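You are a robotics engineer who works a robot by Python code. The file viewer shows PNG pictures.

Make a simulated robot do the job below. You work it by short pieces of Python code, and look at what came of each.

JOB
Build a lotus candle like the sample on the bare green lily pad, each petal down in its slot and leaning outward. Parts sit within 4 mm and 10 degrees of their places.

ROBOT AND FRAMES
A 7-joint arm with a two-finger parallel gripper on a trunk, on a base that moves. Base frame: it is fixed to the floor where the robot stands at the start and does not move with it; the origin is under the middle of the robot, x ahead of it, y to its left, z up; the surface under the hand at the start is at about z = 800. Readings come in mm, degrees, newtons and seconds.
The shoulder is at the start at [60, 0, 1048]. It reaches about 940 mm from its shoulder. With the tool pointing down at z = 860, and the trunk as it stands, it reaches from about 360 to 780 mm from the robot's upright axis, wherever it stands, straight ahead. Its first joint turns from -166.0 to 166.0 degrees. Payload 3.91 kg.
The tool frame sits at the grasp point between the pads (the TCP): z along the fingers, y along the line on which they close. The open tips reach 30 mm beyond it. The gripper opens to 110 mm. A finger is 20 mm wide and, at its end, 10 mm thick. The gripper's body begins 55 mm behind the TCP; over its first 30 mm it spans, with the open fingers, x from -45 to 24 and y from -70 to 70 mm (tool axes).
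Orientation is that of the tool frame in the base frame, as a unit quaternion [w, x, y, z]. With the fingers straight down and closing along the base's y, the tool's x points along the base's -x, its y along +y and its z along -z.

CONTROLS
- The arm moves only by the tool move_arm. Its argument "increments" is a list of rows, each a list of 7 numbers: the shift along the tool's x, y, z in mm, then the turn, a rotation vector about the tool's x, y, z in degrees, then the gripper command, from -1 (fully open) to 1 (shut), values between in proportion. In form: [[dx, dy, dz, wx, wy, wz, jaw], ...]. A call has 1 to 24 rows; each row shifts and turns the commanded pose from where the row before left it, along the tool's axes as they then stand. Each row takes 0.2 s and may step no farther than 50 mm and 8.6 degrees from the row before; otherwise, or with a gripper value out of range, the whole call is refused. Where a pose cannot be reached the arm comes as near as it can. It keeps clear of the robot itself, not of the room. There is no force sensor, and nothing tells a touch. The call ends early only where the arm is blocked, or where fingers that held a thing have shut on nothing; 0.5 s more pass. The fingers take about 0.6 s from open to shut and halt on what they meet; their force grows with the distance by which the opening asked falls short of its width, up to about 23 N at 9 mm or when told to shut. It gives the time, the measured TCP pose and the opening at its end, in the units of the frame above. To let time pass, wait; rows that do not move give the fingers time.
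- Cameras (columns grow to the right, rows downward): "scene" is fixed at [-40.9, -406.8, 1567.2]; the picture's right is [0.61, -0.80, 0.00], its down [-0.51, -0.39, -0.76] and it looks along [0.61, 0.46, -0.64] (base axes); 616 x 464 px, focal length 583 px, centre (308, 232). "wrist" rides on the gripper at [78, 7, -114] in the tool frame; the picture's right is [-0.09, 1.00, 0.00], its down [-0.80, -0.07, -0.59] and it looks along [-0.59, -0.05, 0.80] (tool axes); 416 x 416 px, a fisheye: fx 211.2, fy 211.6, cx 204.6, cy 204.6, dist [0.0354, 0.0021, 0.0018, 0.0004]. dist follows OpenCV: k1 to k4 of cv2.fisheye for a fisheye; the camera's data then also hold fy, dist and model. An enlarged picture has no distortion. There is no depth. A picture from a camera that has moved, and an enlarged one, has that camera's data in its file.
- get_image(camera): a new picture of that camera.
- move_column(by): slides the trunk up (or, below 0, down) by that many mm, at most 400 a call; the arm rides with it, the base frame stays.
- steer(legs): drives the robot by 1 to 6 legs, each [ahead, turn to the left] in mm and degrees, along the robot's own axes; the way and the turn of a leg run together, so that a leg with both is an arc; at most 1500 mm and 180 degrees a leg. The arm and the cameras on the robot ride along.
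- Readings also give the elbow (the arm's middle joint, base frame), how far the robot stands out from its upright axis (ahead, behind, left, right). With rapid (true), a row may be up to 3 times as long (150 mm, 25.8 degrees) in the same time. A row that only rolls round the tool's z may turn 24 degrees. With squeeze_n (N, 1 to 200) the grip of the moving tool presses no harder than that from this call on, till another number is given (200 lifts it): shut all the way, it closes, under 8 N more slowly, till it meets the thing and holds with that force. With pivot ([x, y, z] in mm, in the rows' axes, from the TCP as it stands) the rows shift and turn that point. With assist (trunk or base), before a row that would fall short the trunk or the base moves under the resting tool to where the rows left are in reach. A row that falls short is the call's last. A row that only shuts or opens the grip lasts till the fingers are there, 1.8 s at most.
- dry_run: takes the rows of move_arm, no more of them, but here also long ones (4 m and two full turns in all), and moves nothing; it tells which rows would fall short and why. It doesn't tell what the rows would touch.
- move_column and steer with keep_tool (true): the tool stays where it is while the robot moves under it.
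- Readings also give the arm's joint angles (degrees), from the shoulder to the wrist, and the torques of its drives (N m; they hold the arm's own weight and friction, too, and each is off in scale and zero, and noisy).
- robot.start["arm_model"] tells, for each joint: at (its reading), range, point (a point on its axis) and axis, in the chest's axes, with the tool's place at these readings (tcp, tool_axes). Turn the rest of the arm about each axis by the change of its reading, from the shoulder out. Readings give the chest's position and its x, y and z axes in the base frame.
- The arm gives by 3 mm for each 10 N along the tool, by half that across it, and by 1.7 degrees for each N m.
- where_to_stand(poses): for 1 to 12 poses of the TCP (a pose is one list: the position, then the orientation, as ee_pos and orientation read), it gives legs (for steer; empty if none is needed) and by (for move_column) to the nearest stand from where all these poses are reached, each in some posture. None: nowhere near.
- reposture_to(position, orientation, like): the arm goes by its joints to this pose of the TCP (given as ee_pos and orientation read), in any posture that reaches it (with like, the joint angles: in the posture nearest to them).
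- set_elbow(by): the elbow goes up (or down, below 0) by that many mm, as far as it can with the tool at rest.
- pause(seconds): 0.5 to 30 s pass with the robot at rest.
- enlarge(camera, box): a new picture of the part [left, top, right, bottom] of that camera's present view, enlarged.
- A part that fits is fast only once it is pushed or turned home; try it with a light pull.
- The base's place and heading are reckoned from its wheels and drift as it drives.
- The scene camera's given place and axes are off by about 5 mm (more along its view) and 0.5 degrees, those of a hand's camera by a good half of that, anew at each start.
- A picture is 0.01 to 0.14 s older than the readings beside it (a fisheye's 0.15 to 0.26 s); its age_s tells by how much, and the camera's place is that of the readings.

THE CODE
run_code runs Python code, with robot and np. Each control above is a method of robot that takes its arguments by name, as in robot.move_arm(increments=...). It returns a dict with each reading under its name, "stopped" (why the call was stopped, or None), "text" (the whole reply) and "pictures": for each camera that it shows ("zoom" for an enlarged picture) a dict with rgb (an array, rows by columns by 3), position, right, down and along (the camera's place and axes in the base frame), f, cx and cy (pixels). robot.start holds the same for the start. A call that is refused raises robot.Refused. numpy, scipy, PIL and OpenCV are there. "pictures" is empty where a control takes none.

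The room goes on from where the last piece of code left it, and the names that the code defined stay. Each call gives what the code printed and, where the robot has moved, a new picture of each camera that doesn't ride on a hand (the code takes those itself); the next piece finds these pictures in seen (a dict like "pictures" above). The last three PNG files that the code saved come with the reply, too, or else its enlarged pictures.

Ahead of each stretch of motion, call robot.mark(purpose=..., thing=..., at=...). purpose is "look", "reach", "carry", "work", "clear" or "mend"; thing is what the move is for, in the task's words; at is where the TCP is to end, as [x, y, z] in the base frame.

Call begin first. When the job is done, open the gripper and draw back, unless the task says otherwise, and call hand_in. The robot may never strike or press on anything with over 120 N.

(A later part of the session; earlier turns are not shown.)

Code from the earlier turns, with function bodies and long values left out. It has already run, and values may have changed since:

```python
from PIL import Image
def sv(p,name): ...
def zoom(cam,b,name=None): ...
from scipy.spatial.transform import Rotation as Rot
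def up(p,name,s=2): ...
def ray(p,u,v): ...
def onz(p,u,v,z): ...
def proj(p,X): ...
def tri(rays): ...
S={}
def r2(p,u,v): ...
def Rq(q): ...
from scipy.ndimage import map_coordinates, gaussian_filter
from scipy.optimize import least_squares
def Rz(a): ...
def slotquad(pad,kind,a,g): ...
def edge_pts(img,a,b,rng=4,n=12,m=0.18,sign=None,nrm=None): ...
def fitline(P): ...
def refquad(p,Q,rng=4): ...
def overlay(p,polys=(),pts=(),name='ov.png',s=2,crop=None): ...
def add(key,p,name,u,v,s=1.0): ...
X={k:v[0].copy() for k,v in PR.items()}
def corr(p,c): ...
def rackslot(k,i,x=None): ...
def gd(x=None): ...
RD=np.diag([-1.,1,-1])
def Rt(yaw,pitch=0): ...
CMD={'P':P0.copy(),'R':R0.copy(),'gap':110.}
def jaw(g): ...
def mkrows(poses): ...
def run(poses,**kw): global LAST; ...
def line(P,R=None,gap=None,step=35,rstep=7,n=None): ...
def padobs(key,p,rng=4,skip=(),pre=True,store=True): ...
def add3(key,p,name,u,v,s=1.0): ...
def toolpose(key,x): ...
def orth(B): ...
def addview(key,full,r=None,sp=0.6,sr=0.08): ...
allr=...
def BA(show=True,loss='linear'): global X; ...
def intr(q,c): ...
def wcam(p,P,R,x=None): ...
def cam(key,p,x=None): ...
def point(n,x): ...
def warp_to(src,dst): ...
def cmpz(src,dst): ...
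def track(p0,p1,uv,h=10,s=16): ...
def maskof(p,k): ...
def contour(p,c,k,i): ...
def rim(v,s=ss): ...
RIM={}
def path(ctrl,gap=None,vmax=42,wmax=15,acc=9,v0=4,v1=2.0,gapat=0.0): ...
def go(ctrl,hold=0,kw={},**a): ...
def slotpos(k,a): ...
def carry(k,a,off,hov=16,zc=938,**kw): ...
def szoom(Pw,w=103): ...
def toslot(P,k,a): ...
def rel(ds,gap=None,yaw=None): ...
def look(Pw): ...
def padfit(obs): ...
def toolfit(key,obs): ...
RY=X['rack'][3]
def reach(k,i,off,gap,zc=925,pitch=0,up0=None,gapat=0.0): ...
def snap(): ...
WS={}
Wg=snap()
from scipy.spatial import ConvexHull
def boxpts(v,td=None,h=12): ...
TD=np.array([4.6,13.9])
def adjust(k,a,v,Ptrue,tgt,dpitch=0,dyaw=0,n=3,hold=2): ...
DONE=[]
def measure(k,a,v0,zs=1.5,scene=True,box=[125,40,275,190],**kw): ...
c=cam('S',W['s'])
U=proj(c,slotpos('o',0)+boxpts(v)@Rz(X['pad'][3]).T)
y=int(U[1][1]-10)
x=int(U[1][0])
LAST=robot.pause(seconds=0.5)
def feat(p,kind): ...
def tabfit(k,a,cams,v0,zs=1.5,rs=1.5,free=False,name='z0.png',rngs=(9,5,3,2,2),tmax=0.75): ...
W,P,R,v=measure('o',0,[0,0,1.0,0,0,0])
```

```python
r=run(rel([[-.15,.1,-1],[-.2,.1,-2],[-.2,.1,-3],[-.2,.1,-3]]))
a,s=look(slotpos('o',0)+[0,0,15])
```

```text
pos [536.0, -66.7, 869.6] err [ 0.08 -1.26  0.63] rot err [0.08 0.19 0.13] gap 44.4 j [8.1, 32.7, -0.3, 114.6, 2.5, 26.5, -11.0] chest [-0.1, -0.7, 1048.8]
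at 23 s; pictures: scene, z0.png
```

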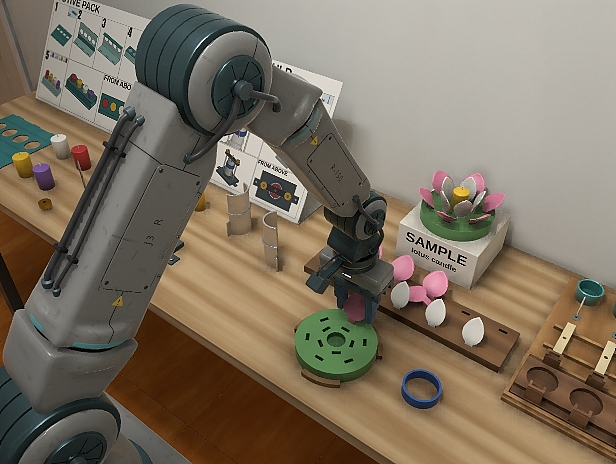

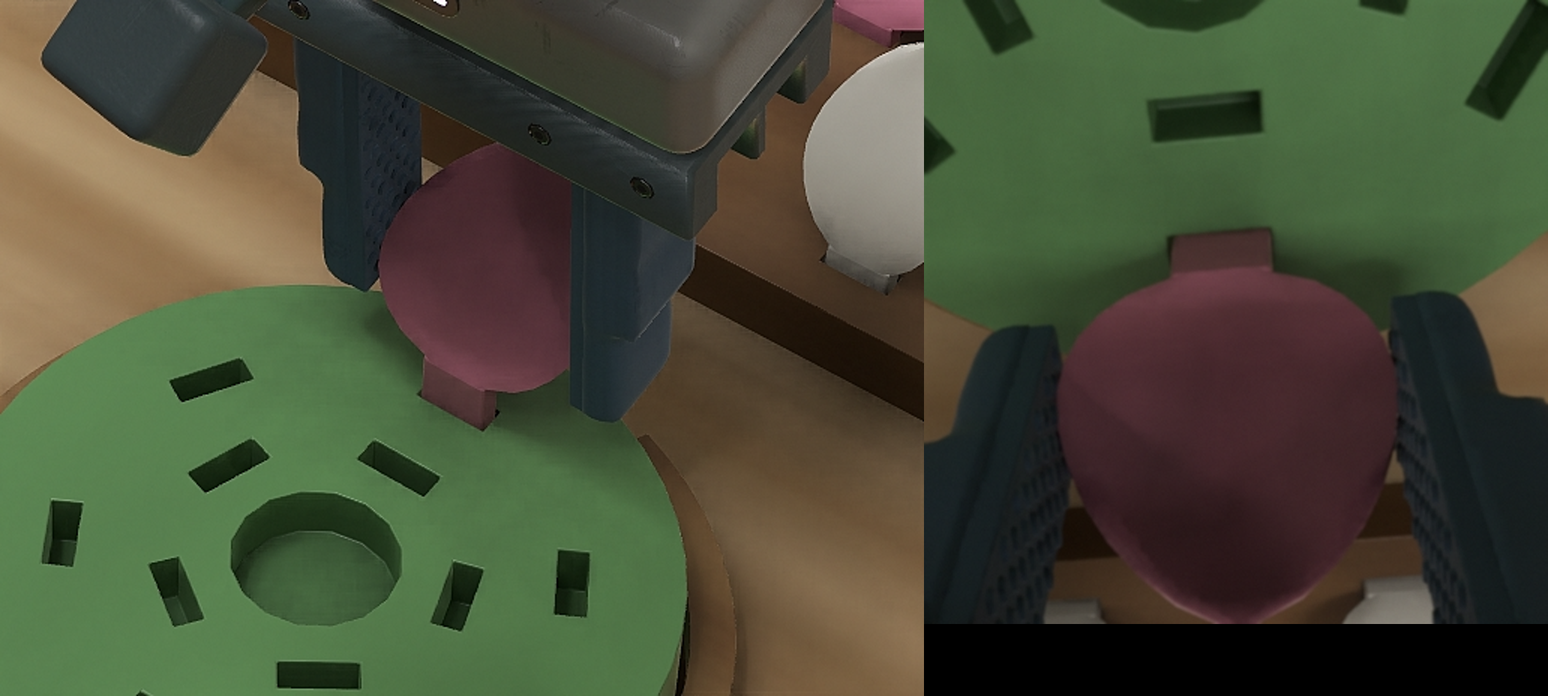

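```python
r=run(rel([[0,0,-2],[0,0,-4],[0,0,-5.6],[0,0,-6.8],[0,0,-7.3],[0,0,-7.3]]))
a,s=look(slotpos('o',0)+[0,0,15])
```

```text
pos [536.4, -65.5, 862.4] err [ 0.48 -0.06  0.73] rot err [0.08 0.19 0.13] gap 44.4 j [8.1, 33.6, -0.3, 114.6, 2.5, 25.5, -11.0] chest [-0.1, -0.7, 1048.8]
at 25 s; pictures: scene, z0.png
```

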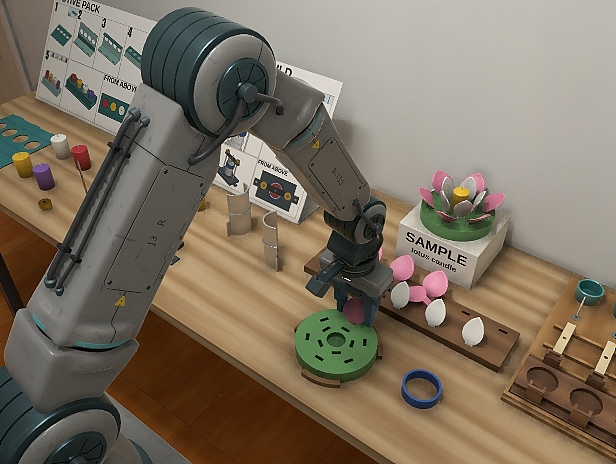

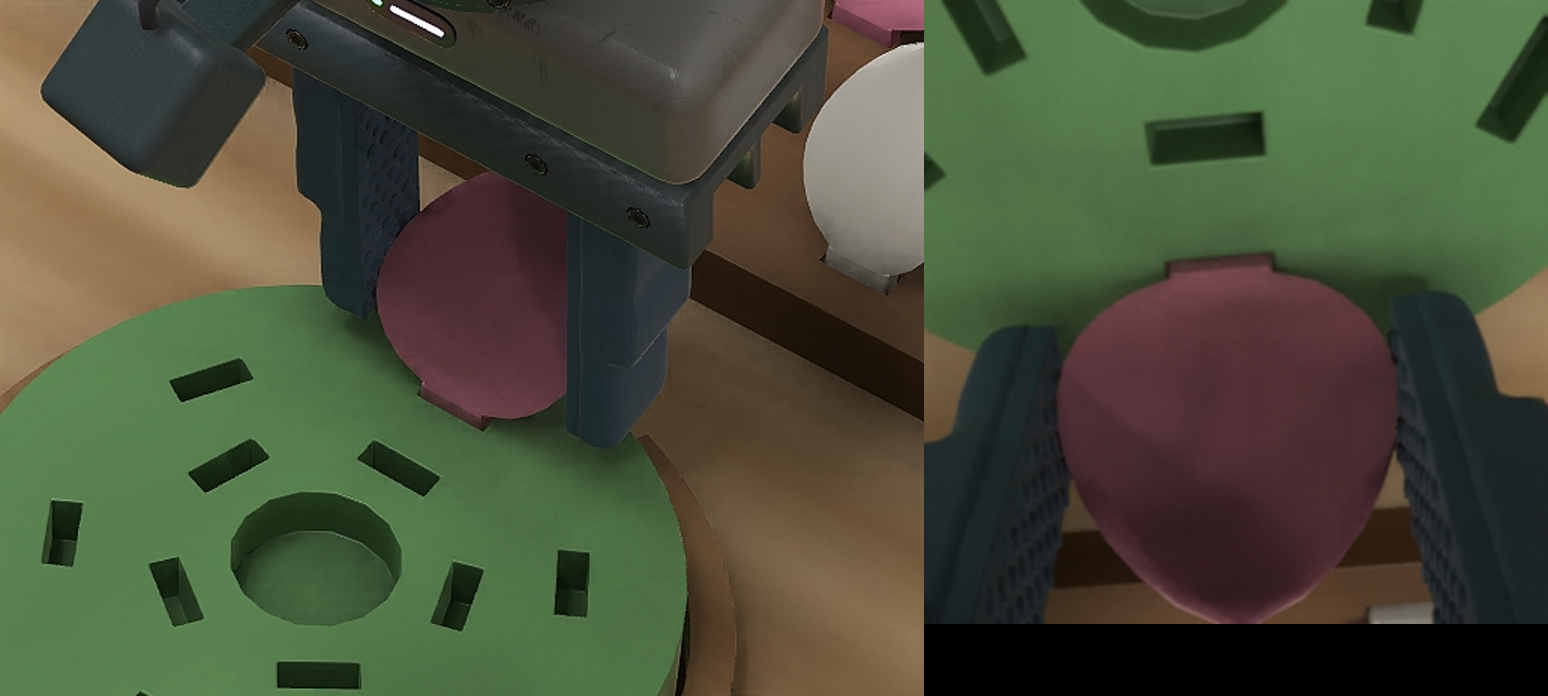

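```python
c=cam('S',S['sample'])
tp={('p',0):(832,94),('p',60):(339,58),('p',120):(104,276),('p',300):(1139,356),('w',0):(743,144),('w',72):(434,139),('w',144):(372,308),('w',216):(676,420),('w',288):(905,316)}
def res(u): return np.concatenate([proj(c,u[:3]+Rz(u[3]+a)@np.array([47+u[4],0,u[5]] if k=='p' else [27+u[6],0,u[7]]))[0]-np.array(q)/2 for (k,a),q in tp.items()]+[proj(c,slotquad(u[:4],k,a,gd())[i])[0]-np.array(q)/2 for k,a,i,q in (('i',216,1,(556,635)),('i',216,2,(659,637)),('o',180,2,(479,693)),('o',180,1,(386,657)),('o',240,1,(720,714)),('o',240,2,(804,686)),('o',300,1,(903,571)),('o',120,2,(253,521)))])
s=least_squares(res,[825,-100,900,0,35,36,19,48]); print(s.x,np.sqrt((s.fun**2).mean())); SAMPLE=s.x
for a in (60,120,144,180,-60,-120,-144,-180):
    e=slotpos('o',a)+Rz(a)@np.array([8,0,50.])
    ps=[(CMD['P']+(e-CMD['P'])*t,Rt(a*t,-6.5),0) for t in (.25,.5,.75,1)]
    print(a,robot.dry_run(increments=mkrows(ps))['text'])
print(LAST['text'])
```

```text
[ 818.85 -102.09  906.88    0.3    31.14   38.54   14.53   48.71] 1.377286204092379
60 every row is in reach
120 every row is in reach
144 every row is in reach
180 every row is in reach
-60 every row is in reach
-120 every row is in reach
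-144 every row is in reach
-180 every row is in reach
clock: 24.5
ee_pos: [536.4, -65.5, 862.4]
orientation: [0.055, -0.005, 0.998, 0.001]
finger_gap: 44.4
joint angles: [8.1, 33.6, -0.3, 114.6, 2.5, 25.5, -11.0]
joint torques: [0.06, -18.47, 0.11, -4.92, -0.05, -0.03, 0.01]
elbow: [298.6, -33.0, 1342.1]
joints allow a turn about the tool's z of: [240.0, -220.0]
trunk travel left (down, up): [-493.0, 117.0]
robot x, y, heading: [0.2, 0.9, -0.0]
stands out: [574.0, 250.0, 258.0, 258.0]
chest position: [-0.1, -0.7, 1048.8]
chest axes: [[1.0, 0.0, -0.0001], [0.0, 1.0, 0.0], [0.0001, 0.0, 1.0]]
at 25 s; pictures: scene
```

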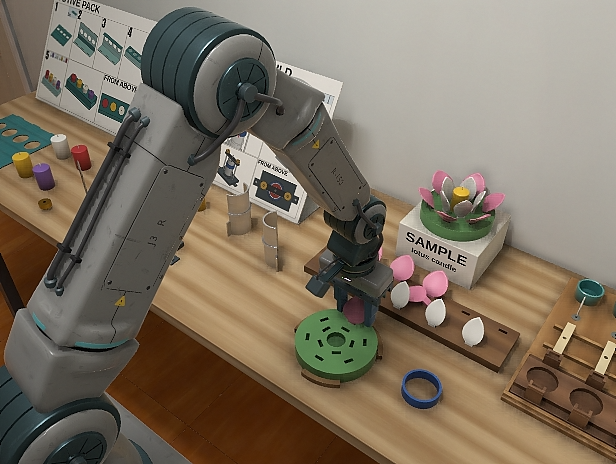

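```python
from scipy.spatial import cKDTree
def petalcloud(k):
    s=np.linspace(0,1,33); x,w,h=rim(RIM[k],s); t=X['tip'+k]; xc=0+t[0]*s; hc=3+(t[1]-3)*s
    C=[np.stack([xc+(x-xc)*u*u,w*u,hc+(h-hc)*u*u],1) for u in np.linspace(-1,1,21)]
    C.append(np.array([[a,b,c] for a in (-1.5,0.5) for b in np.linspace(-5.5,5.5,5) for c in np.linspace(-8,2,5)]))
    return np.vstack(C)
PC={k:petalcloud(k) for k in 'pw'}
INRACK=[('p',i) for i in range(4)]+[('w',i) for i in range(5)]; DONE=[('o',0)]; EXTRA={}
def world(excl=()):
    D={}
    for k,i in INRACK:
        if (k,i) not in excl: D[k,i]=rackslot(k,i)+PC[k]@Rz(RY).T
    for k,a in DONE:
        if (k,a) not in excl: D[k,a]=slotpos(k,a)+PC['p' if k=='o' else 'w']@Rz(X['pad'][3]+a).T
    for a in (120,180,240): D['sample',a]=SAMPLE[:3]+(PC['p']+[45,0,0])@Rz(a).T
    D.update({k:v for k,v in EXTRA.items() if k not in excl}); return D
def boxd(Q,lo,hi): return np.linalg.norm(np.maximum(np.maximum(lo-Q,Q-hi),0),axis=1)
def clear(poses,held=None,gap=None,excl=(),start=True,sub=4):
    D=world(excl); best={}
    ps=([(CMD['P'],CMD['R'],poses[0][2])] if start else [poses[0]])+list(poses); T=cKDTree(held) if held is not None else None
    for (P0_,R0_,g0),(P1_,R1_,g1) in zip(ps[:-1],ps[1:]):
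        w=Rot.from_matrix(R0_.T@R1_).as_rotvec()
        for t in np.arange(1,sub+1)/sub:
            P=P0_+(P1_-P0_)*t+OFF; R=R0_@Rot.from_rotvec(w*t).as_matrix(); g=(gap or g1)/2
            for n,C in D.items():
                if np.linalg.norm(C[0]-P)>170: continue
                Q=(C-P)@R; A=Q.copy(); A[:,1]=np.abs(A[:,1])
                d=min(boxd(A,np.array([-10,g,5]),np.array([10,g+10,30])).min(),boxd(A,np.array([-10,g,-55]),np.array([10,g+15,6])).min(),boxd(Q,np.array([-45,-70,-120]),np.array([24,70,-55])).min())-1.5
                if T is not None: d=min(d,T.query(Q,distance_upper_bound=30)[0].min()-3)
                best[n]=min(best.get(n,99),d)
    o=sorted(best.items(),key=lambda x:x[1])[:5]; print('clearance',[(n,round(float(d),1)) for n,d in o]); return o[0][1] if o else 99
OFF=np.array([-.5,-.4,0])
def reach_ctrl(k,i,off,pitch,zc):
    g=rackslot(k,i)+Rt(RY,0)@RD@np.array(off,float)-OFF+[.5,0,.4]; P=CMD['P']; y0=CMD['yaw']; p0=CMD['pitch']
    return g,[[*(P+[0,0,30]),y0,p0],[P[0],P[1],zc,y0,p0],[(P[0]+g[0])/2,(P[1]+g[1])/2,zc+3,(y0+RY)/2,(p0+pitch)/2],[g[0],g[1],zc,RY,pitch],[*(g+[0,0,22]),RY,pitch],[*g,RY,pitch]]
def release(gap,thing):
    robot.mark(purpose='clear',thing=thing,at=(CMD['P']+[0,0,40]).tolist())
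    return run(rel([[0,0,0]],gap=gap))
def reach(k,i,off,gap,pitch=0,zc=925,minc=0.5):
    g,c=reach_ctrl(k,i,off,pitch,zc)
    assert clear(path(c,gap=gap,gapat=.4)[0])>minc
    robot.mark(purpose='reach',thing=('pink' if k=='p' else 'white')+' petal',at=g.tolist())
    r=go(c,gap=gap,gapat=.4,hold=1)
    W=snap(); overlay(W['a'],pts=proj(wcam(W['a'],CMD['P']+OFF-[.5,0,.4],CMD['R']),[point(n,X) for n in allr]),name='z0.png',s=2); return W
WgRef=Wg
release(50,'pink petal')
W=reach('p',0,[15,0,38],54)
up(szoom(slotpos('o',0)+[0,0,15]),'z1.png')
```

```text
pos [534.4, -65.6, 861.7] err [-1.52 -0.16  0.03] rot err [0.08 0.19 0.13] gap 51.4 j [8.2, 33.6, -0.2, 114.8, 2.5, 25.4, -11.1] chest [-0.1, -0.6, 1048.8]
clearance [(('o', 0), 0.8), (('p', 0), 3.5), (('p', 1), 7.5), (('w', 0), 33.0), (('w', 1), 33.5)]
14 rows {}
pos [687.6, 64.9, 851.8] err [ 0.66 -1.58 -1.78] rot err [ 0.11  0.23 -0.13] gap 54.5 j [-6.4, 54.2, -0.8, 73.2, 1.0, 52.9, 5.1] chest [-0.2, -0.6, 1048.8]
W13 ee [687.6, 64.9, 851.8] fromcam [686.7   67.56 851.88] cmd [686.94  66.48 853.58]
at 29 s; pictures: scene, z0.png, z1.png
```

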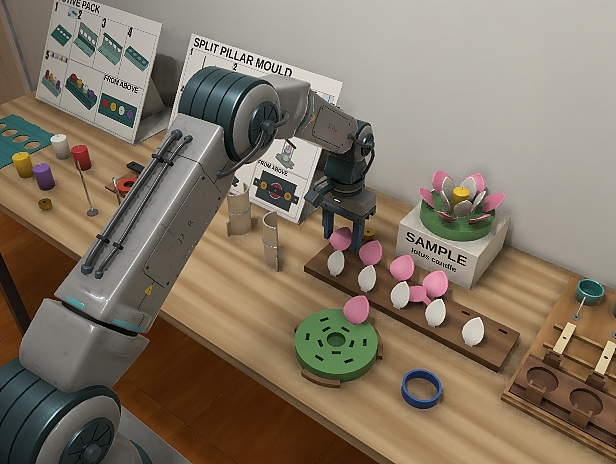

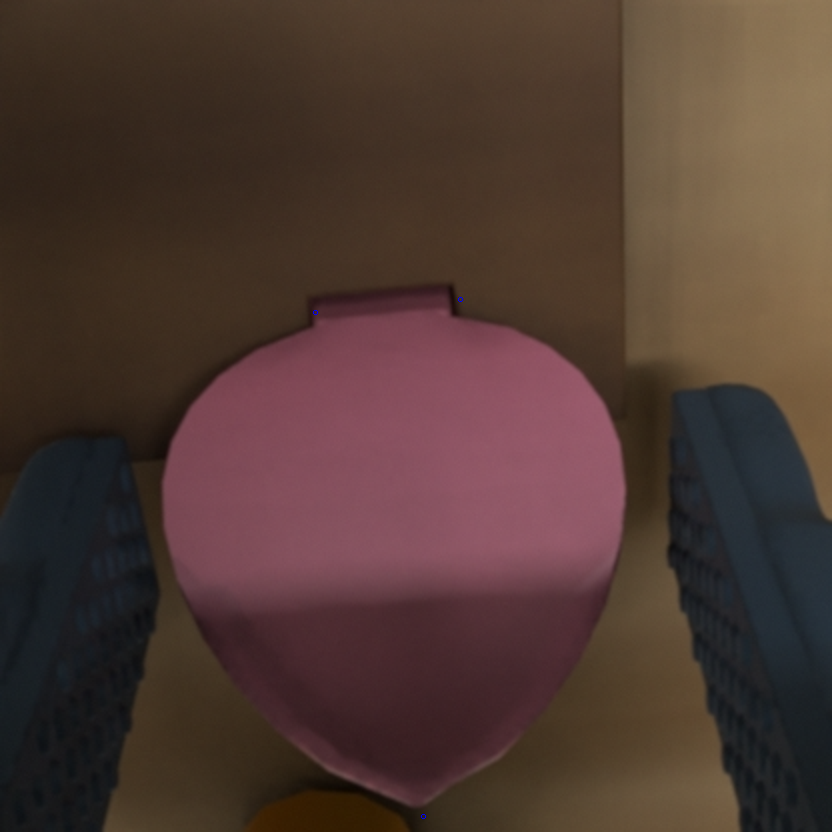

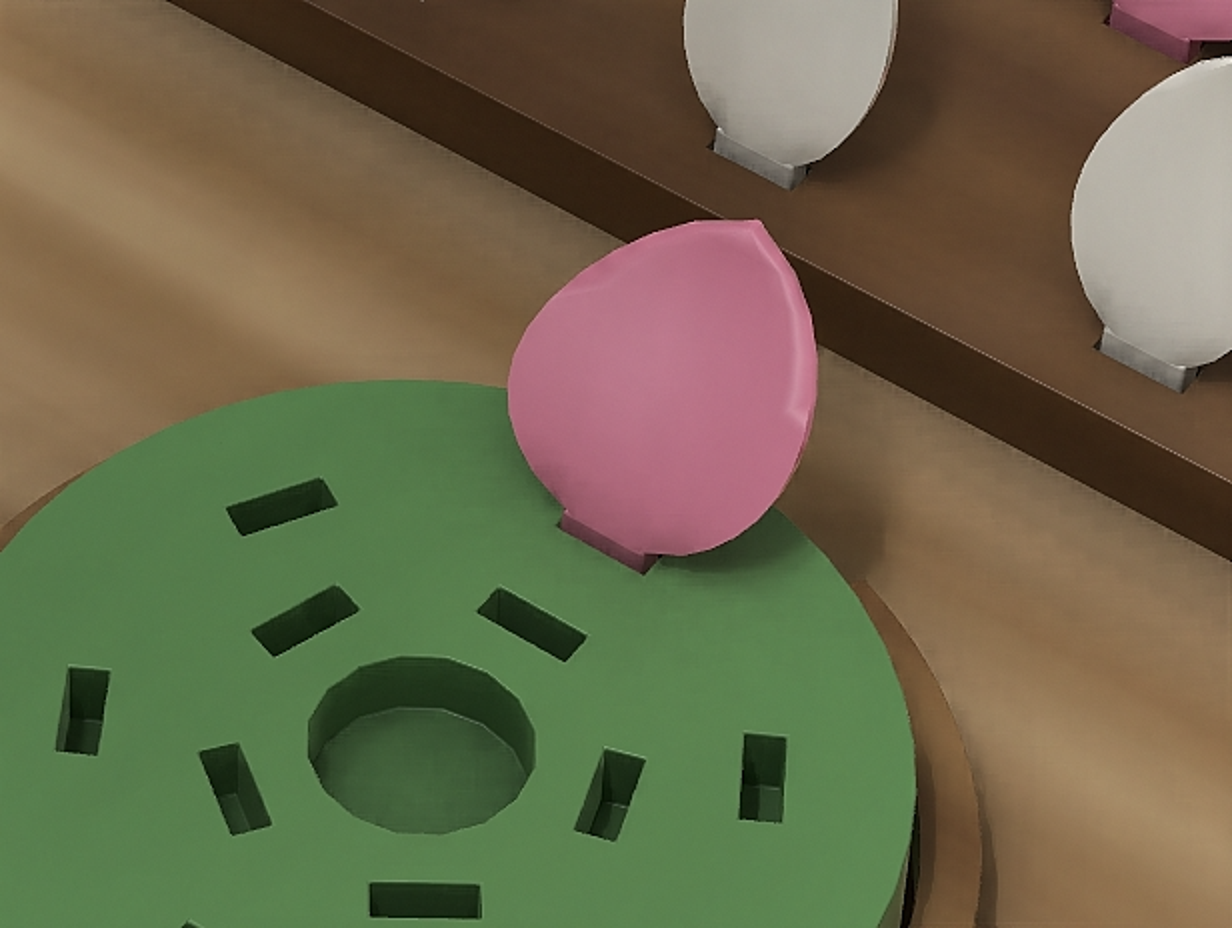

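```python
TABREF={'o':(WgRef,np.array([198.,180]),np.array([12.3,.55,46.75]),33.5)}
def grip(k,d=None,f=3):
    ps=rel([d]) if d is not None else []
    run(ps+rel([d if d is not None else [0,0,0]],gap=0),squeeze_n=f)
    Wg=snap()
    if k not in TABREF: return Wg,None
    ref,uv0,t0,z=TABREF[k]
    uv,c=track(ref['a'],Wg['a'],uv0,h=42,s=40); ct=wcam(Wg['a'],np.zeros(3),np.eye(3))
    t=t0+onz(ct,*uv,z)-onz(ct,*uv0,z); print('match',c,'tab in tool',t); return Wg,t
def carry(k,a,tab,pitch,hov=2.5,zc=932,minc=0.5,tilt=6.5,purpose='carry',up0=28):
    yaw=X['pad'][3]+a; R=Rt(yaw,pitch); e=slotpos(k,a)+[0,0,hov]-R@tab-OFF; P=CMD['P']; y0=CMD['yaw']; p0=CMD['pitch']
    c=[[*(P+[0,0,up0]),y0,p0],[P[0],P[1],zc,y0,p0],[(P[0]+e[0])/2,(P[1]+e[1])/2,zc+5,(y0+yaw)/2,(p0+pitch)/2],[e[0],e[1],zc,yaw,pitch],[*(e+[0,0,14]),yaw,pitch],[*e,yaw,pitch]]
    kw=dict(v0=2,v1=1.2,acc=8)
    held=(PC['p' if k=='o' else 'w']-[-.5,0,-9.4])@Rt(0,pitch+tilt)+tab
    assert clear(path(c,**kw)[0],held=held,gap=LAST['finger_gap'])>minc
    robot.mark(purpose=purpose,thing=('pink' if k=='o' else 'white')+' petal',at=(e-[0,0,hov+10]).tolist())
    return go(c,hold=3,**kw)
Wg,tab=grip('o',[-1,-.4,0]); INRACK.remove(('p',0)); up(Wg['a'],'z2.png',1)
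assert 43<LAST['finger_gap']<45.5
carry('o',60,tab,-6.5)
W,P,R,v=measure('o',60,[0,0,2.5,0,0,0])
```

```text
pos [687.1, 64.6, 852.3] err [ 1.16 -1.47 -1.28] rot err [ 0.11  0.23 -0.13] gap 44.1 j [-6.4, 54.0, -0.8, 73.4, 1.0, 52.9, 5.0] chest [-0.1, -0.6, 1048.8]
W14 ee [687.1, 64.6, 852.3] fromcam [686.16  66.91 852.92] cmd [685.94  66.07 853.58]
match 0.9903915 tab in tool [16.08  0.03 46.75]
clearance [(('o', 0), 5.8), (('p', 1), 11.9), (('w', 0), 22.4), (('w', 1), 53.6), (('p', 2), 76.3)]
17 rows {'rapid': True}
pos [511.9, -16.2, 874.4] err [ 1.35 -1.19  0.23] rot err [0.13 0.34 0.04] gap 44.1 j [18.4, 31.6, 16.6, 117.7, -5.4, 29.3, -60.2] chest [-0.2, -0.6, 1048.8]
W15 ee [511.9, -16.2, 874.4] fromcam [510.84 -15.61 873.73] cmd [510.55 -15.01 874.17]
W15 shift [-3  0] n 8
W15 rms 1.03 v [-0.49  0.4  -0.28 -0.    0.02 -0.29] tool [510.89 -15.5  873.78] -cmd [ 0.34 -0.49 -0.39] [ 0.13  0.37 -0.22]
tab in slot frame [ 0.11 -0.35  2.43  0.88 -0.12  0.15  4.6  13.9 ] rms px 0.17 [38, 33]
tab in tool [16.22  0.09 46.43]
at 33 s; pictures: scene, z2.png, z0.png, z1.png
```

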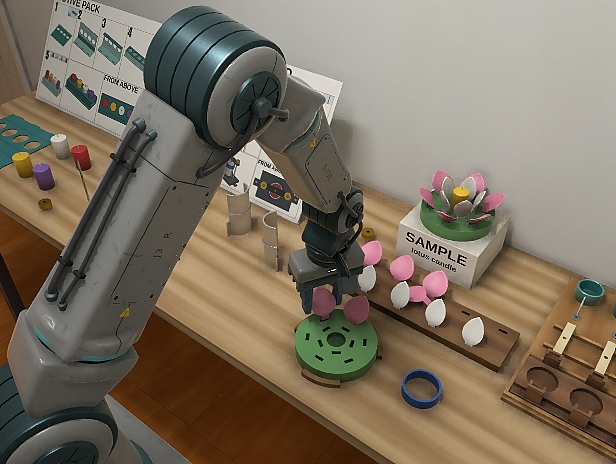

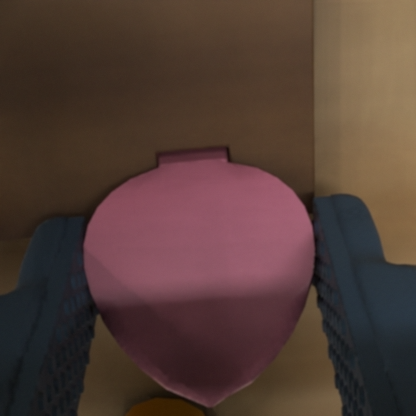

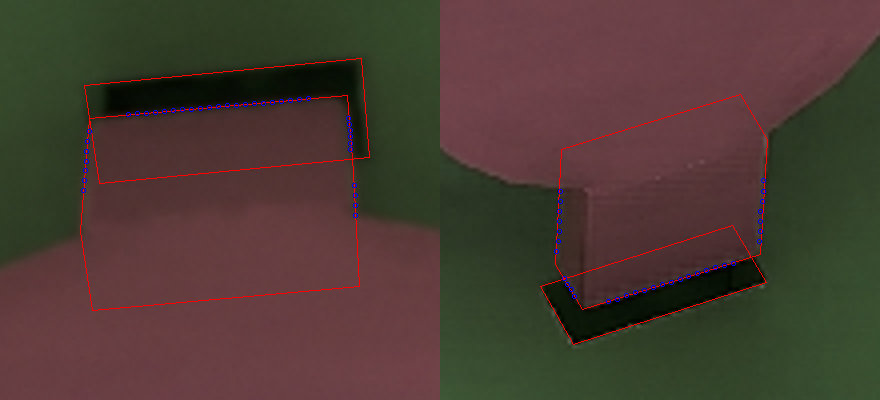

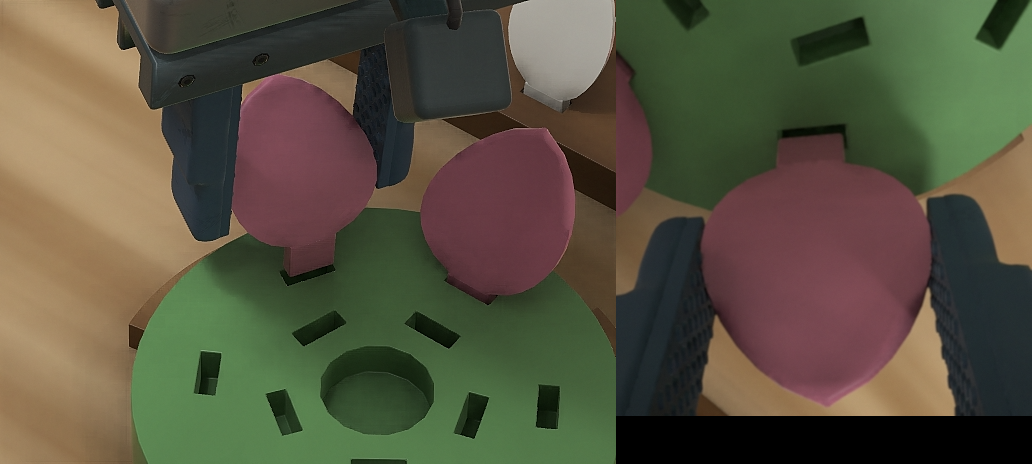

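```python
def enter(k,a,v,tol=(0.4,0.36),**kw):
    global W,P,R
    for it in range(3):
        if v[2]<1.5 and abs(v[0])<tol[0] and abs(v[1])<tol[1]: break
        z=0.9 if v[2]>1.5 else min(v[2],0.7)
        adjust(k,a,v,P,[v[0]*.25,v[1]*.25,z],n=1,hold=2)
        W,P,R,v=measure(k,a,[0,0,z,0,0,0],**kw)
    else:
        assert abs(v[0])<tol[0] and abs(v[1])<tol[1]
    d=-v[:2]*.6; z=v[2]
    run(rel([[*d,-1],[*d,-2],[*d,-z-2.3],[*d,-z-2.3]]))
    a_,s=look(slotpos(k,a)+[0,0,15])
    uv0=proj(cam(W['key'],W['a']),slotpos(k,a)+[0,0,z+17])[0]
    uv,c=track(W['a'],a_,uv0+[0,25],h=45,s=25); print('petal moved in hand (px)',uv-uv0-[0,25],c)
    return np.linalg.norm(uv-uv0-[0,25])
def seat(k,a):
    run(rel([[0,0,-2],[0,0,-4.2],[0,0,-6],[0,0,-7.1],[0,0,-7.5]]))
    look(slotpos(k,a)+[0,0,15]); DONE.append((k,a%360))
m=enter('o',60,v)
if m<1.5: seat('o',60)
```

```text
pos [510.0, -16.3, 873.1] err [-0.28 -1.35  0.45] rot err [0.02 0.27 0.19] gap 44.1 j [18.5, 31.7, 16.6, 117.9, -5.5, 29.1, -60.4] chest [-0.1, -0.6, 1048.8]
W16 ee [510.0, -16.3, 873.1] fromcam [509.16 -13.87 871.54] cmd [510.28 -14.95 872.65]
W16 shift [4 1] n 8
W16 rms 0.91 v [ 0.57 -1.01  0.14 -0.02  0.   -0.02] tool [510.15 -16.1  872.46] -cmd [-0.12 -1.14 -0.18] [0.09 0.3  0.25]
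tab in slot frame [-0.59 -0.22  0.82  0.13 -1.11  0.08  4.6  13.9 ] rms px 0.21 [33, 32]
tab in tool [16.06  0.03 46.73]
pos [511.2, -16.3, 872.8] err [ 0.85 -1.82  0.28] rot err [0.02 0.27 0.19] gap 44.1 j [18.4, 31.7, 16.6, 117.9, -5.5, 29.1, -60.3] chest [-0.2, -0.7, 1048.8]
W17 ee [511.2, -16.3, 872.8] fromcam [510.98 -16.04 871.64] cmd [510.35 -14.48 872.52]
W17 shift [-5 -3] n 8
W17 rms 0.92 v [-0.72  1.54  0.23 -0.01  0.01  0.04] tool [510.37 -14.63 872.46] -cmd [ 0.02 -0.15 -0.07] [0.09 0.29 0.26]
tab in slot frame [ 0.07  0.3   2.17 -0.03 -1.64  0.08  4.6  13.9 ] rms px 0.40 [33, 15]
tab in tool [16.63  0.04 45.3 ]
pos [511.1, -15.3, 870.3] err [ 0.58 -0.65 -0.95] rot err [0.02 0.27 0.19] gap 44.1 j [18.3, 32.0, 16.5, 117.9, -5.6, 28.9, -60.2] chest [-0.1, -0.7, 1048.8]
W18 ee [511.1, -15.3, 870.3] fromcam [510.57 -14.57 870.02] cmd [510.52 -14.65 871.25]
W18 shift [0 1] n 8
W18 rms 0.89 v [-0.43 -0.38  0.69 -0.01  0.01  0.03] tool [510.41 -15.31 870.85] -cmd [-0.11 -0.67 -0.39] [0.07 0.29 0.25]
tab in slot frame [ 0.45 -0.2  -1.18 -0.28 -1.82 -0.47  4.6  13.9 ] rms px 0.30 [33, 31]
tab in tool [15.86 -0.1  47.15]
Traceback (most recent call last):
  File "code39", line 20, in <module>
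    m=enter('o',60,v)
  File "code39", line 10, in enter
    assert abs(v[0])<tol[0] and abs(v[1])<tol[1]
           ^^^^^^^^^^^^^^^^^^^^^^^^^^^^^^^^^^^^^
AssertionError
at 35 s; pictures: scene, z0.png, z1.png
```

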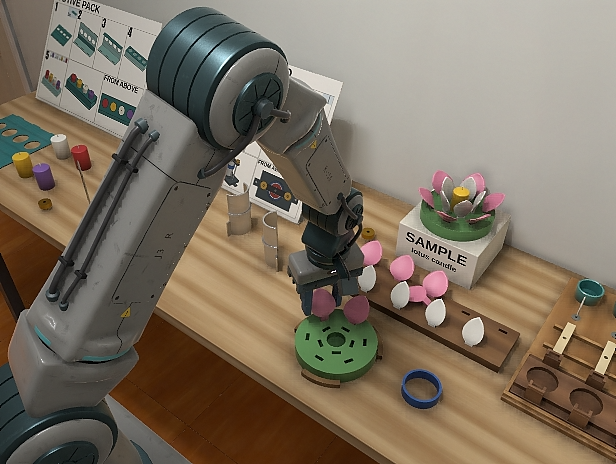

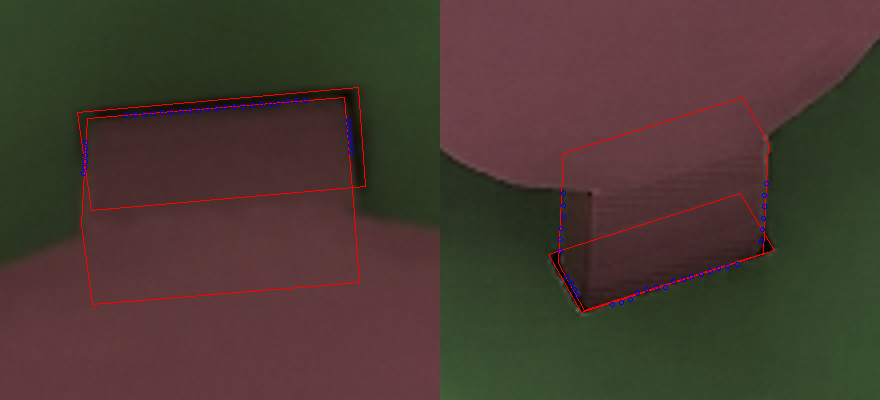

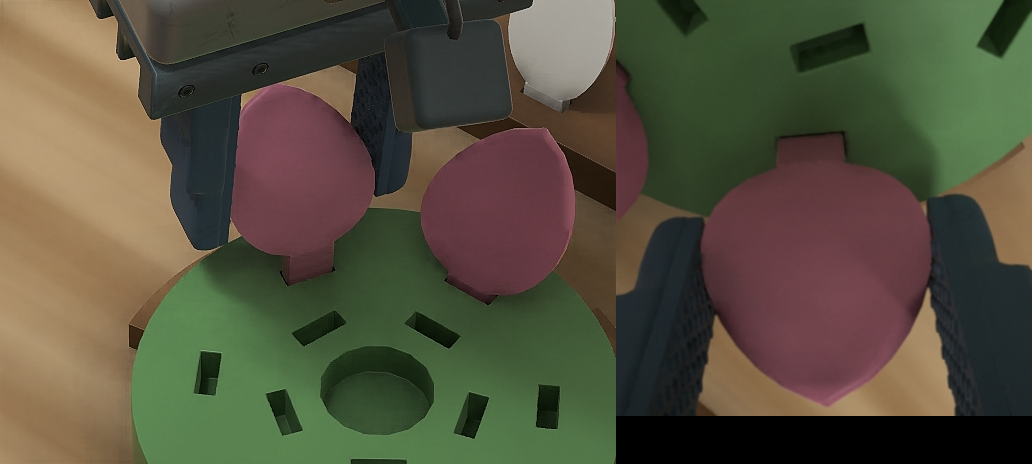

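```python
run(rel([[0,0,-1.5],[0,0,-3.5],[0,0,-5.7],[0,0,-7.5],[0,0,-8.7],[0,0,-9.2]]))
a_,s=look(slotpos('o',60)+[0,0,15]); DONE.append(('o',60))
print(track(W['a'],a_,np.array([198.,205]),h=45,s=25))
```

```text
pos [509.4, -14.1, 862.5] err [-1.12  0.55  0.45] rot err [0.02 0.27 0.19] gap 44.1 j [17.9, 33.0, 16.1, 118.0, -5.9, 27.7, -60.0] chest [-0.1, -0.7, 1048.8]
(array([197.75, 202.9 ]), np.float32(0.9697932))
at 37 s; pictures: scene, z0.png
```

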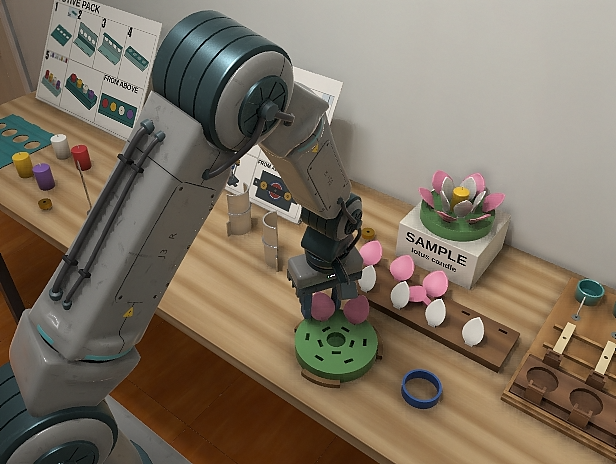

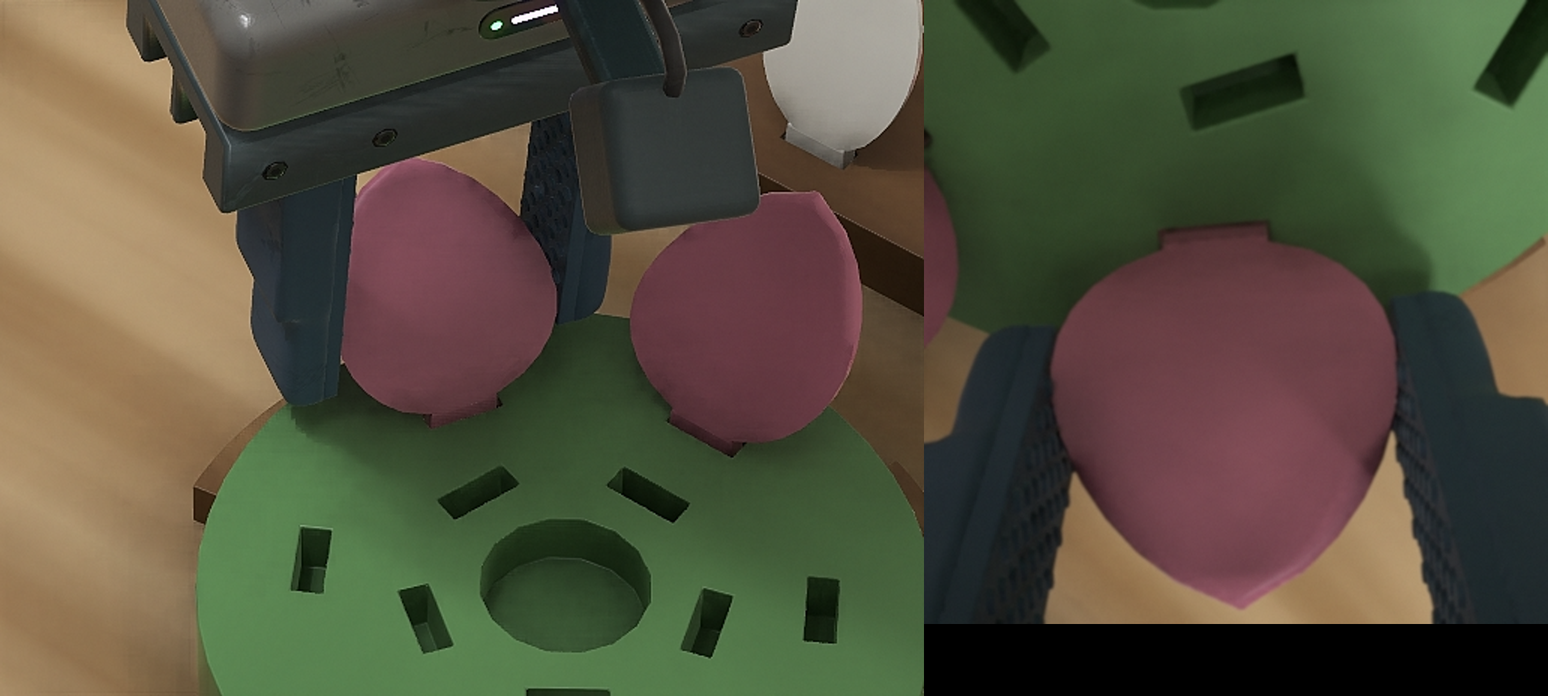

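```python
cw=cam('W7',WS['W7']['lost']); cs=cam('S',S['lost'])
print('tab corners',[tri([r2(cw,*a),r2(cs,*b)]) for a,b in (((204,381),(693,657)),((193,493),(735,608)),((318,380),(636,602)),((298,501),(677,548)))])
# petal frame = rack slot frame (as it sat in the rack)
tabc=boxpts(np.array([-.5,0,-9.4,0,6.5,0]),h=13.5)
def rimres(k,c,C,sc,T,Rm):
    x,w,h=rim(RIM[k]); Pm=np.vstack([np.stack([x,w,h],1),np.stack([x,-w,h],1)[::-1]]); t=X['tip'+k]; nn=np.array([-t[1],0,t[0]]); nn=nn/np.linalg.norm(nn)*1.5
    U=proj(c,Pm@Rm.T+T); Tg=np.gradient(U,axis=0); N=np.stack([Tg[:,1],-Tg[:,0]],1); N/=np.linalg.norm(N,axis=1)[:,None]+1e-9
    N*=np.sign(((U-U.mean(0))*N).sum(1))[:,None]; j=np.linalg.norm(C[:,None]-U[None],axis=2).argmin(1); dU=proj(c,(Pm+nn)@Rm.T+T)-U
    return (((C-U[j])*N[j]).sum(1)-np.abs((dU[j]*N[j]).sum(1)))/sc,U
Cw=np.array([(345,342),(385,300),(440,258),(495,224),(550,211),(600,222),(640,258),(662,315),(667,378),(620,445),(560,513),(500,567),(450,595),(400,604),(350,585),(315,545)])/2
Cs=np.array([(470,437),(520,427),(570,423),(615,429),(660,465),(675,505),(560,619),(510,617),(470,610)])/2
def lostR(u): return Rot.from_euler('ZYX',u[3:6],degrees=True).as_matrix()
def lostR(u): return Rz(u[3])@Rot.from_euler('x',u[5],degrees=True).as_matrix()@Rot.from_euler('y',u[4],degrees=True).as_matrix()
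def res(u):
    Rm=lostR(u); T=u[:3]; B=tabc@Rm.T+T
    return np.r_[rimres('p',cw,Cw,4,T,Rm)[0],rimres('p',cs,Cs,3.3,T,Rm)[0],(proj(cw,B[[3,0,7,4]])-np.array([(204,381),(193,493),(318,380),(298,501)])/2).ravel()/4,(proj(cs,B[[3,0,7,4,2]])-np.array([(693,657),(735,608),(636,602),(677,548),(680,673)])/2).ravel()/3.3]
s=least_squares(res,[645,-135,822,85,60,0]); LOST=s.x; print(LOST,np.sqrt((s.fun**2).mean()))
EXTRA['lost']=LOST[:3]+PC['p']@lostR(LOST).T; print(EXTRA['lost'].min(0),EXTRA['lost'].max(0))
print('widest',LOST[:3]+np.array([[10.5,22,18.9],[10.5,-22,18.9]])@lostR(LOST).T)
overlay(cw,[rimres('p',cw,Cw,4,LOST[:3],lostR(LOST))[1]],proj(cw,tabc@lostR(LOST).T+LOST[:3]),name='z0.png')
for i in (1,2,3):
    g,c=reach_ctrl('p',i,[15,0,38],0,925); clear([(g+[0,0,70],Rt(RY),54),(g,Rt(RY),54)],start=False,sub=20)
```

```text
tab corners [(array([ 643.73, -147.61,  820.98]), [0.56, 0.56]), (array([ 658.16, -146.66,  819.15]), [0.11, 0.11]), (array([ 643.13, -137.1 ,  826.96]), [0.05, 0.05]), (array([ 657.95, -135.91,  825.56]), [0.17, 0.17])]
[ 651.03 -138.28  822.8    91.57   53.59    2.62] 0.530591738069246
[ 628.6  -145.76  814.57] [672.56 -88.34 827.7 ]
widest [[ 628.6  -117.45  826.57]
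 [ 672.54 -116.24  824.56]]
clearance [(('p', 1), 3.5), (('p', 2), 7.5), (('sample', 180), 20.2), (('sample', 120), 35.5), (('w', 1), 44.7)]
clearance [(('sample', 180), 3.3), (('p', 2), 3.5), ('lost', 5.5), (('p', 3), 7.5), (('p', 1), 7.5)]
clearance [(('sample', 180), 3.3), (('p', 3), 3.5), ('lost', 4.5), (('p', 2), 7.5), (('sample', 240), 34.7)]
at 37 s; pictures: z0.png
```

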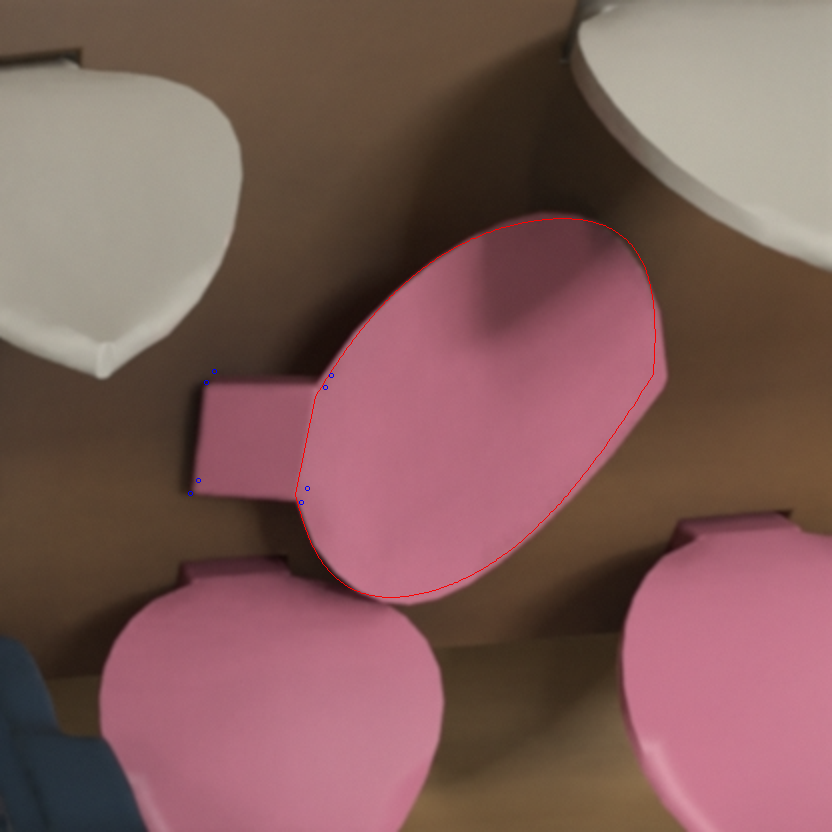

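```python
def measure(k,a,tab,zs=0.5,scene=True,box=[125,40,275,190],fit=True,**kw):
    W=snap(); W['pad']=zoom('wrist',box)
    P,R=toolfit(W['key'],padobs(W['key'],W['pad'],skip=DONE+[(k,a%360)],store=False))
    W['s']=szoom(slotpos(k,a)+[0,0,15]); v=np.r_[toslot(P+R@tab,k,a),0,0,0]; print('predicted',v[:3])
    v2=tabfit(k,a,[cam(W['key'],W['a'])]+([cam('S',W['s'])] if scene else []),v,zs=zs,rngs=(5,3,2,2),**kw)
    if fit: v=v2; tab=R.T@(slotpos(k,a)+Rz(X['pad'][3]+a)@v[:3]-P); print('tab in tool',tab)
    im=Image.new('RGB',(616+416,464)); im.paste(Image.fromarray(W['s']['rgb']),(0,0)); im.paste(Image.fromarray(W['a']['rgb']),(616,0)); im.save('z1.png')
    return W,P,R,v,tab
OFF=np.array([-.25,-.5,-.1])
def reach_ctrl(k,i,off,pitch,zc):
    g=rackslot(k,i)+Rz(RY)@np.array(off,float)-OFF+[0,0,.4]; P=CMD['P']; y0=CMD['yaw']; p0=CMD['pitch']
    return g,[[*(P+[0,0,30]),y0,p0],[P[0],P[1],zc,y0,p0],[(P[0]+g[0])/2,(P[1]+g[1])/2,zc+3,(y0+RY)/2,(p0+pitch)/2],[g[0],g[1],zc,RY,pitch],[*(g+[0,0,22]),RY,pitch],[*g,RY,pitch]]
release(49,'pink petal')
W=reach('p',1,[14.8,0,38],54,minc=-.5)
Wg,tab=grip('o'); INRACK.remove(('p',1)); up(Wg['a'],'z2.png',1)
assert 43<LAST['finger_gap']<45.5
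carry('o',-180,tab,-6.5,hov=2.0)
W,P,R,v,tab=measure('o',-180,tab,scene=False,zs=.05)
```

```text
pos [509.5, -14.1, 862.4] err [-1.02  0.55  0.35] rot err [0.02 0.27 0.19] gap 49.3 j [17.9, 33.0, 16.1, 118.0, -5.9, 27.7, -59.9] chest [-0.1, -0.7, 1048.8]
clearance [(('o', 60), 0.9), (('o', 0), 3.2), (('p', 1), 3.5), (('p', 2), 7.5), (('sample', 180), 20.7)]
13 rows {'rapid': True}
pos [685.8, -2.1, 853.7] err [-0.75 -0.68  0.02] rot err [-0.    0.23  0.1 ] gap 54.1 j [-0.7, 53.4, -1.5, 74.6, 1.5, 52.2, -1.7] chest [-0.1, -0.6, 1048.8]
W19 ee [685.8, -2.1, 853.7] fromcam [685.37  -1.56 852.63] cmd [686.55  -1.42 853.68]
pos [686.0, -2.2, 853.7] err [-0.55 -0.78  0.02] rot err [-0.12  0.23  0.1 ] gap 44.2 j [-0.8, 53.5, -1.5, 74.5, 1.4, 52.3, -1.6] chest [-0.1, -0.6, 1048.8]
W20 ee [686.0, -2.2, 853.7] fromcam [685.56  -1.76 852.63] cmd [686.55  -1.42 853.68]
match 0.9871353 tab in tool [14.89 -0.13 46.75]
clearance [(('p', 2), 12.2), (('sample', 180), 20.7), (('w', 1), 35.7), (('sample', 120), 36.2), (('w', 0), 43.7)]
24 rows {'rapid': True}
pos [425.3, -66.8, 874.6] err [-0.   -1.14  0.96] rot err [0.03 0.38 0.12] gap 44.6 j [-27.4, 34.2, -44.3, 126.7, 34.8, 40.1, 137.2] chest [-0.1, -0.6, 1048.8]
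W21 ee [425.3, -66.8, 874.6] fromcam [425.7  -65.7  873.59] cmd [425.3  -65.66 873.64]
W21 shift [ 2 -1] n 7
W21 rms 0.94 v [-0.39  0.8  -0.72 -0.04  0.01 -0.17] tool [425.11 -65.45 873.37] -cmd [-0.19  0.21 -0.27] [-0.06  0.4   0.04]
predicted [ 0.28 -0.66  1.77]
tab in slot frame [-0.28 -0.96  1.77  0.18 -0.34  0.96  4.6  13.9 ] rms px 0.21 [39]
tab in tool [15.45 -0.42 46.68]
at 46 s; pictures: scene, z2.png, z0.png, z1.png
```

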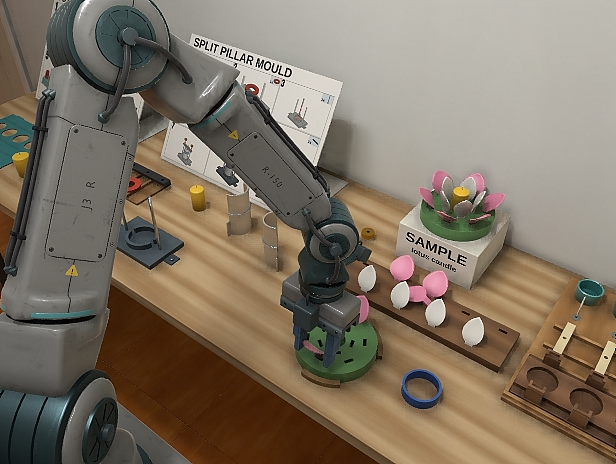

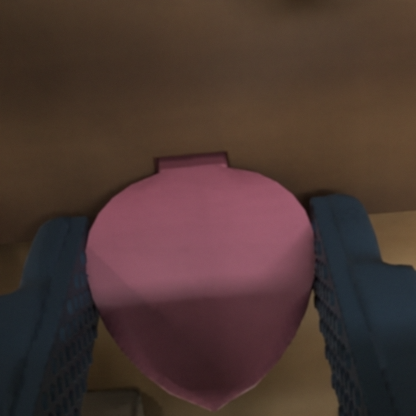

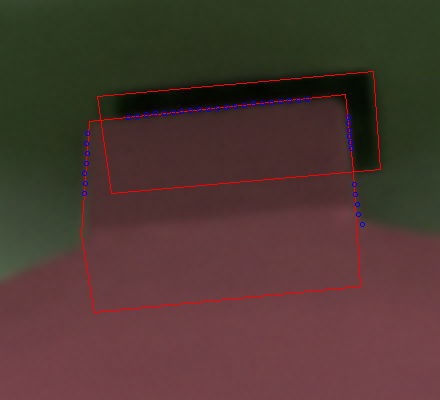

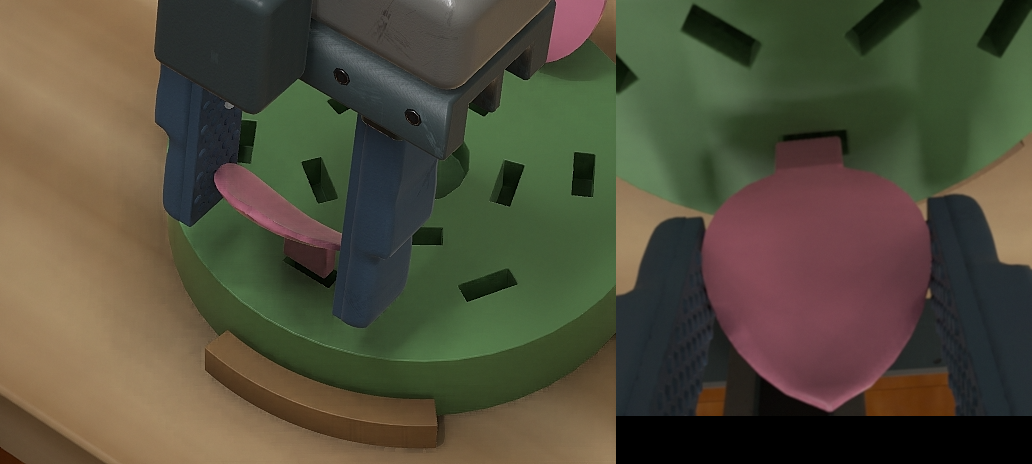

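```python
v=tabfit('o',-180,[cam(W['key'],W['a']),cam('S',W['s'])],np.r_[v[:3],0,0,0],zs=.7,rngs=(5,3,2,2),name='z2.png',tmax=.6)
tab=R.T@(slotpos('o',-180)+Rz(X['pad'][3]-180)@v[:3]-P); print(tab)
adjust('o',-180,v,P,[v[0]*.2,v[1]*.3,.8],n=2,hold=2)
W,P,R,v,tab=measure('o',-180,tab,fit=False,tmax=.6)
```

```text
tab in slot frame [-0.22 -1.04  1.64 -0.27  0.82  0.34  4.6  13.9 ] rms px 0.34 [37, 31]
[15.4  -0.5  46.82]
pos [425.6, -66.6, 873.3] err [ 0.47 -0.22  0.5 ] rot err [0.03 0.27 0.12] gap 44.6 j [-27.2, 34.4, -44.2, 126.5, 34.9, 40.0, 137.0] chest [-0.1, -0.6, 1048.8]
W22 ee [425.6, -66.6, 873.3] fromcam [426.16 -66.57 871.75] cmd [425.13 -66.38 872.8 ]
W22 shift [0 0] n 8
W22 rms 0.84 v [ 0.03  0.3  -0.11 -0.05 -0.   -0.1 ] tool [425.91 -66.29 872.41] -cmd [ 0.78  0.09 -0.38] [-0.01  0.36  0.05]
predicted [-1.05 -0.24  0.69]
tab in slot frame [-0.96 -0.26  0.67 -0.3   0.27  0.36  4.6  13.9 ] rms px 0.37 [37, 31]
at 47 s; pictures: scene, z2.png, z0.png, z1.png
```

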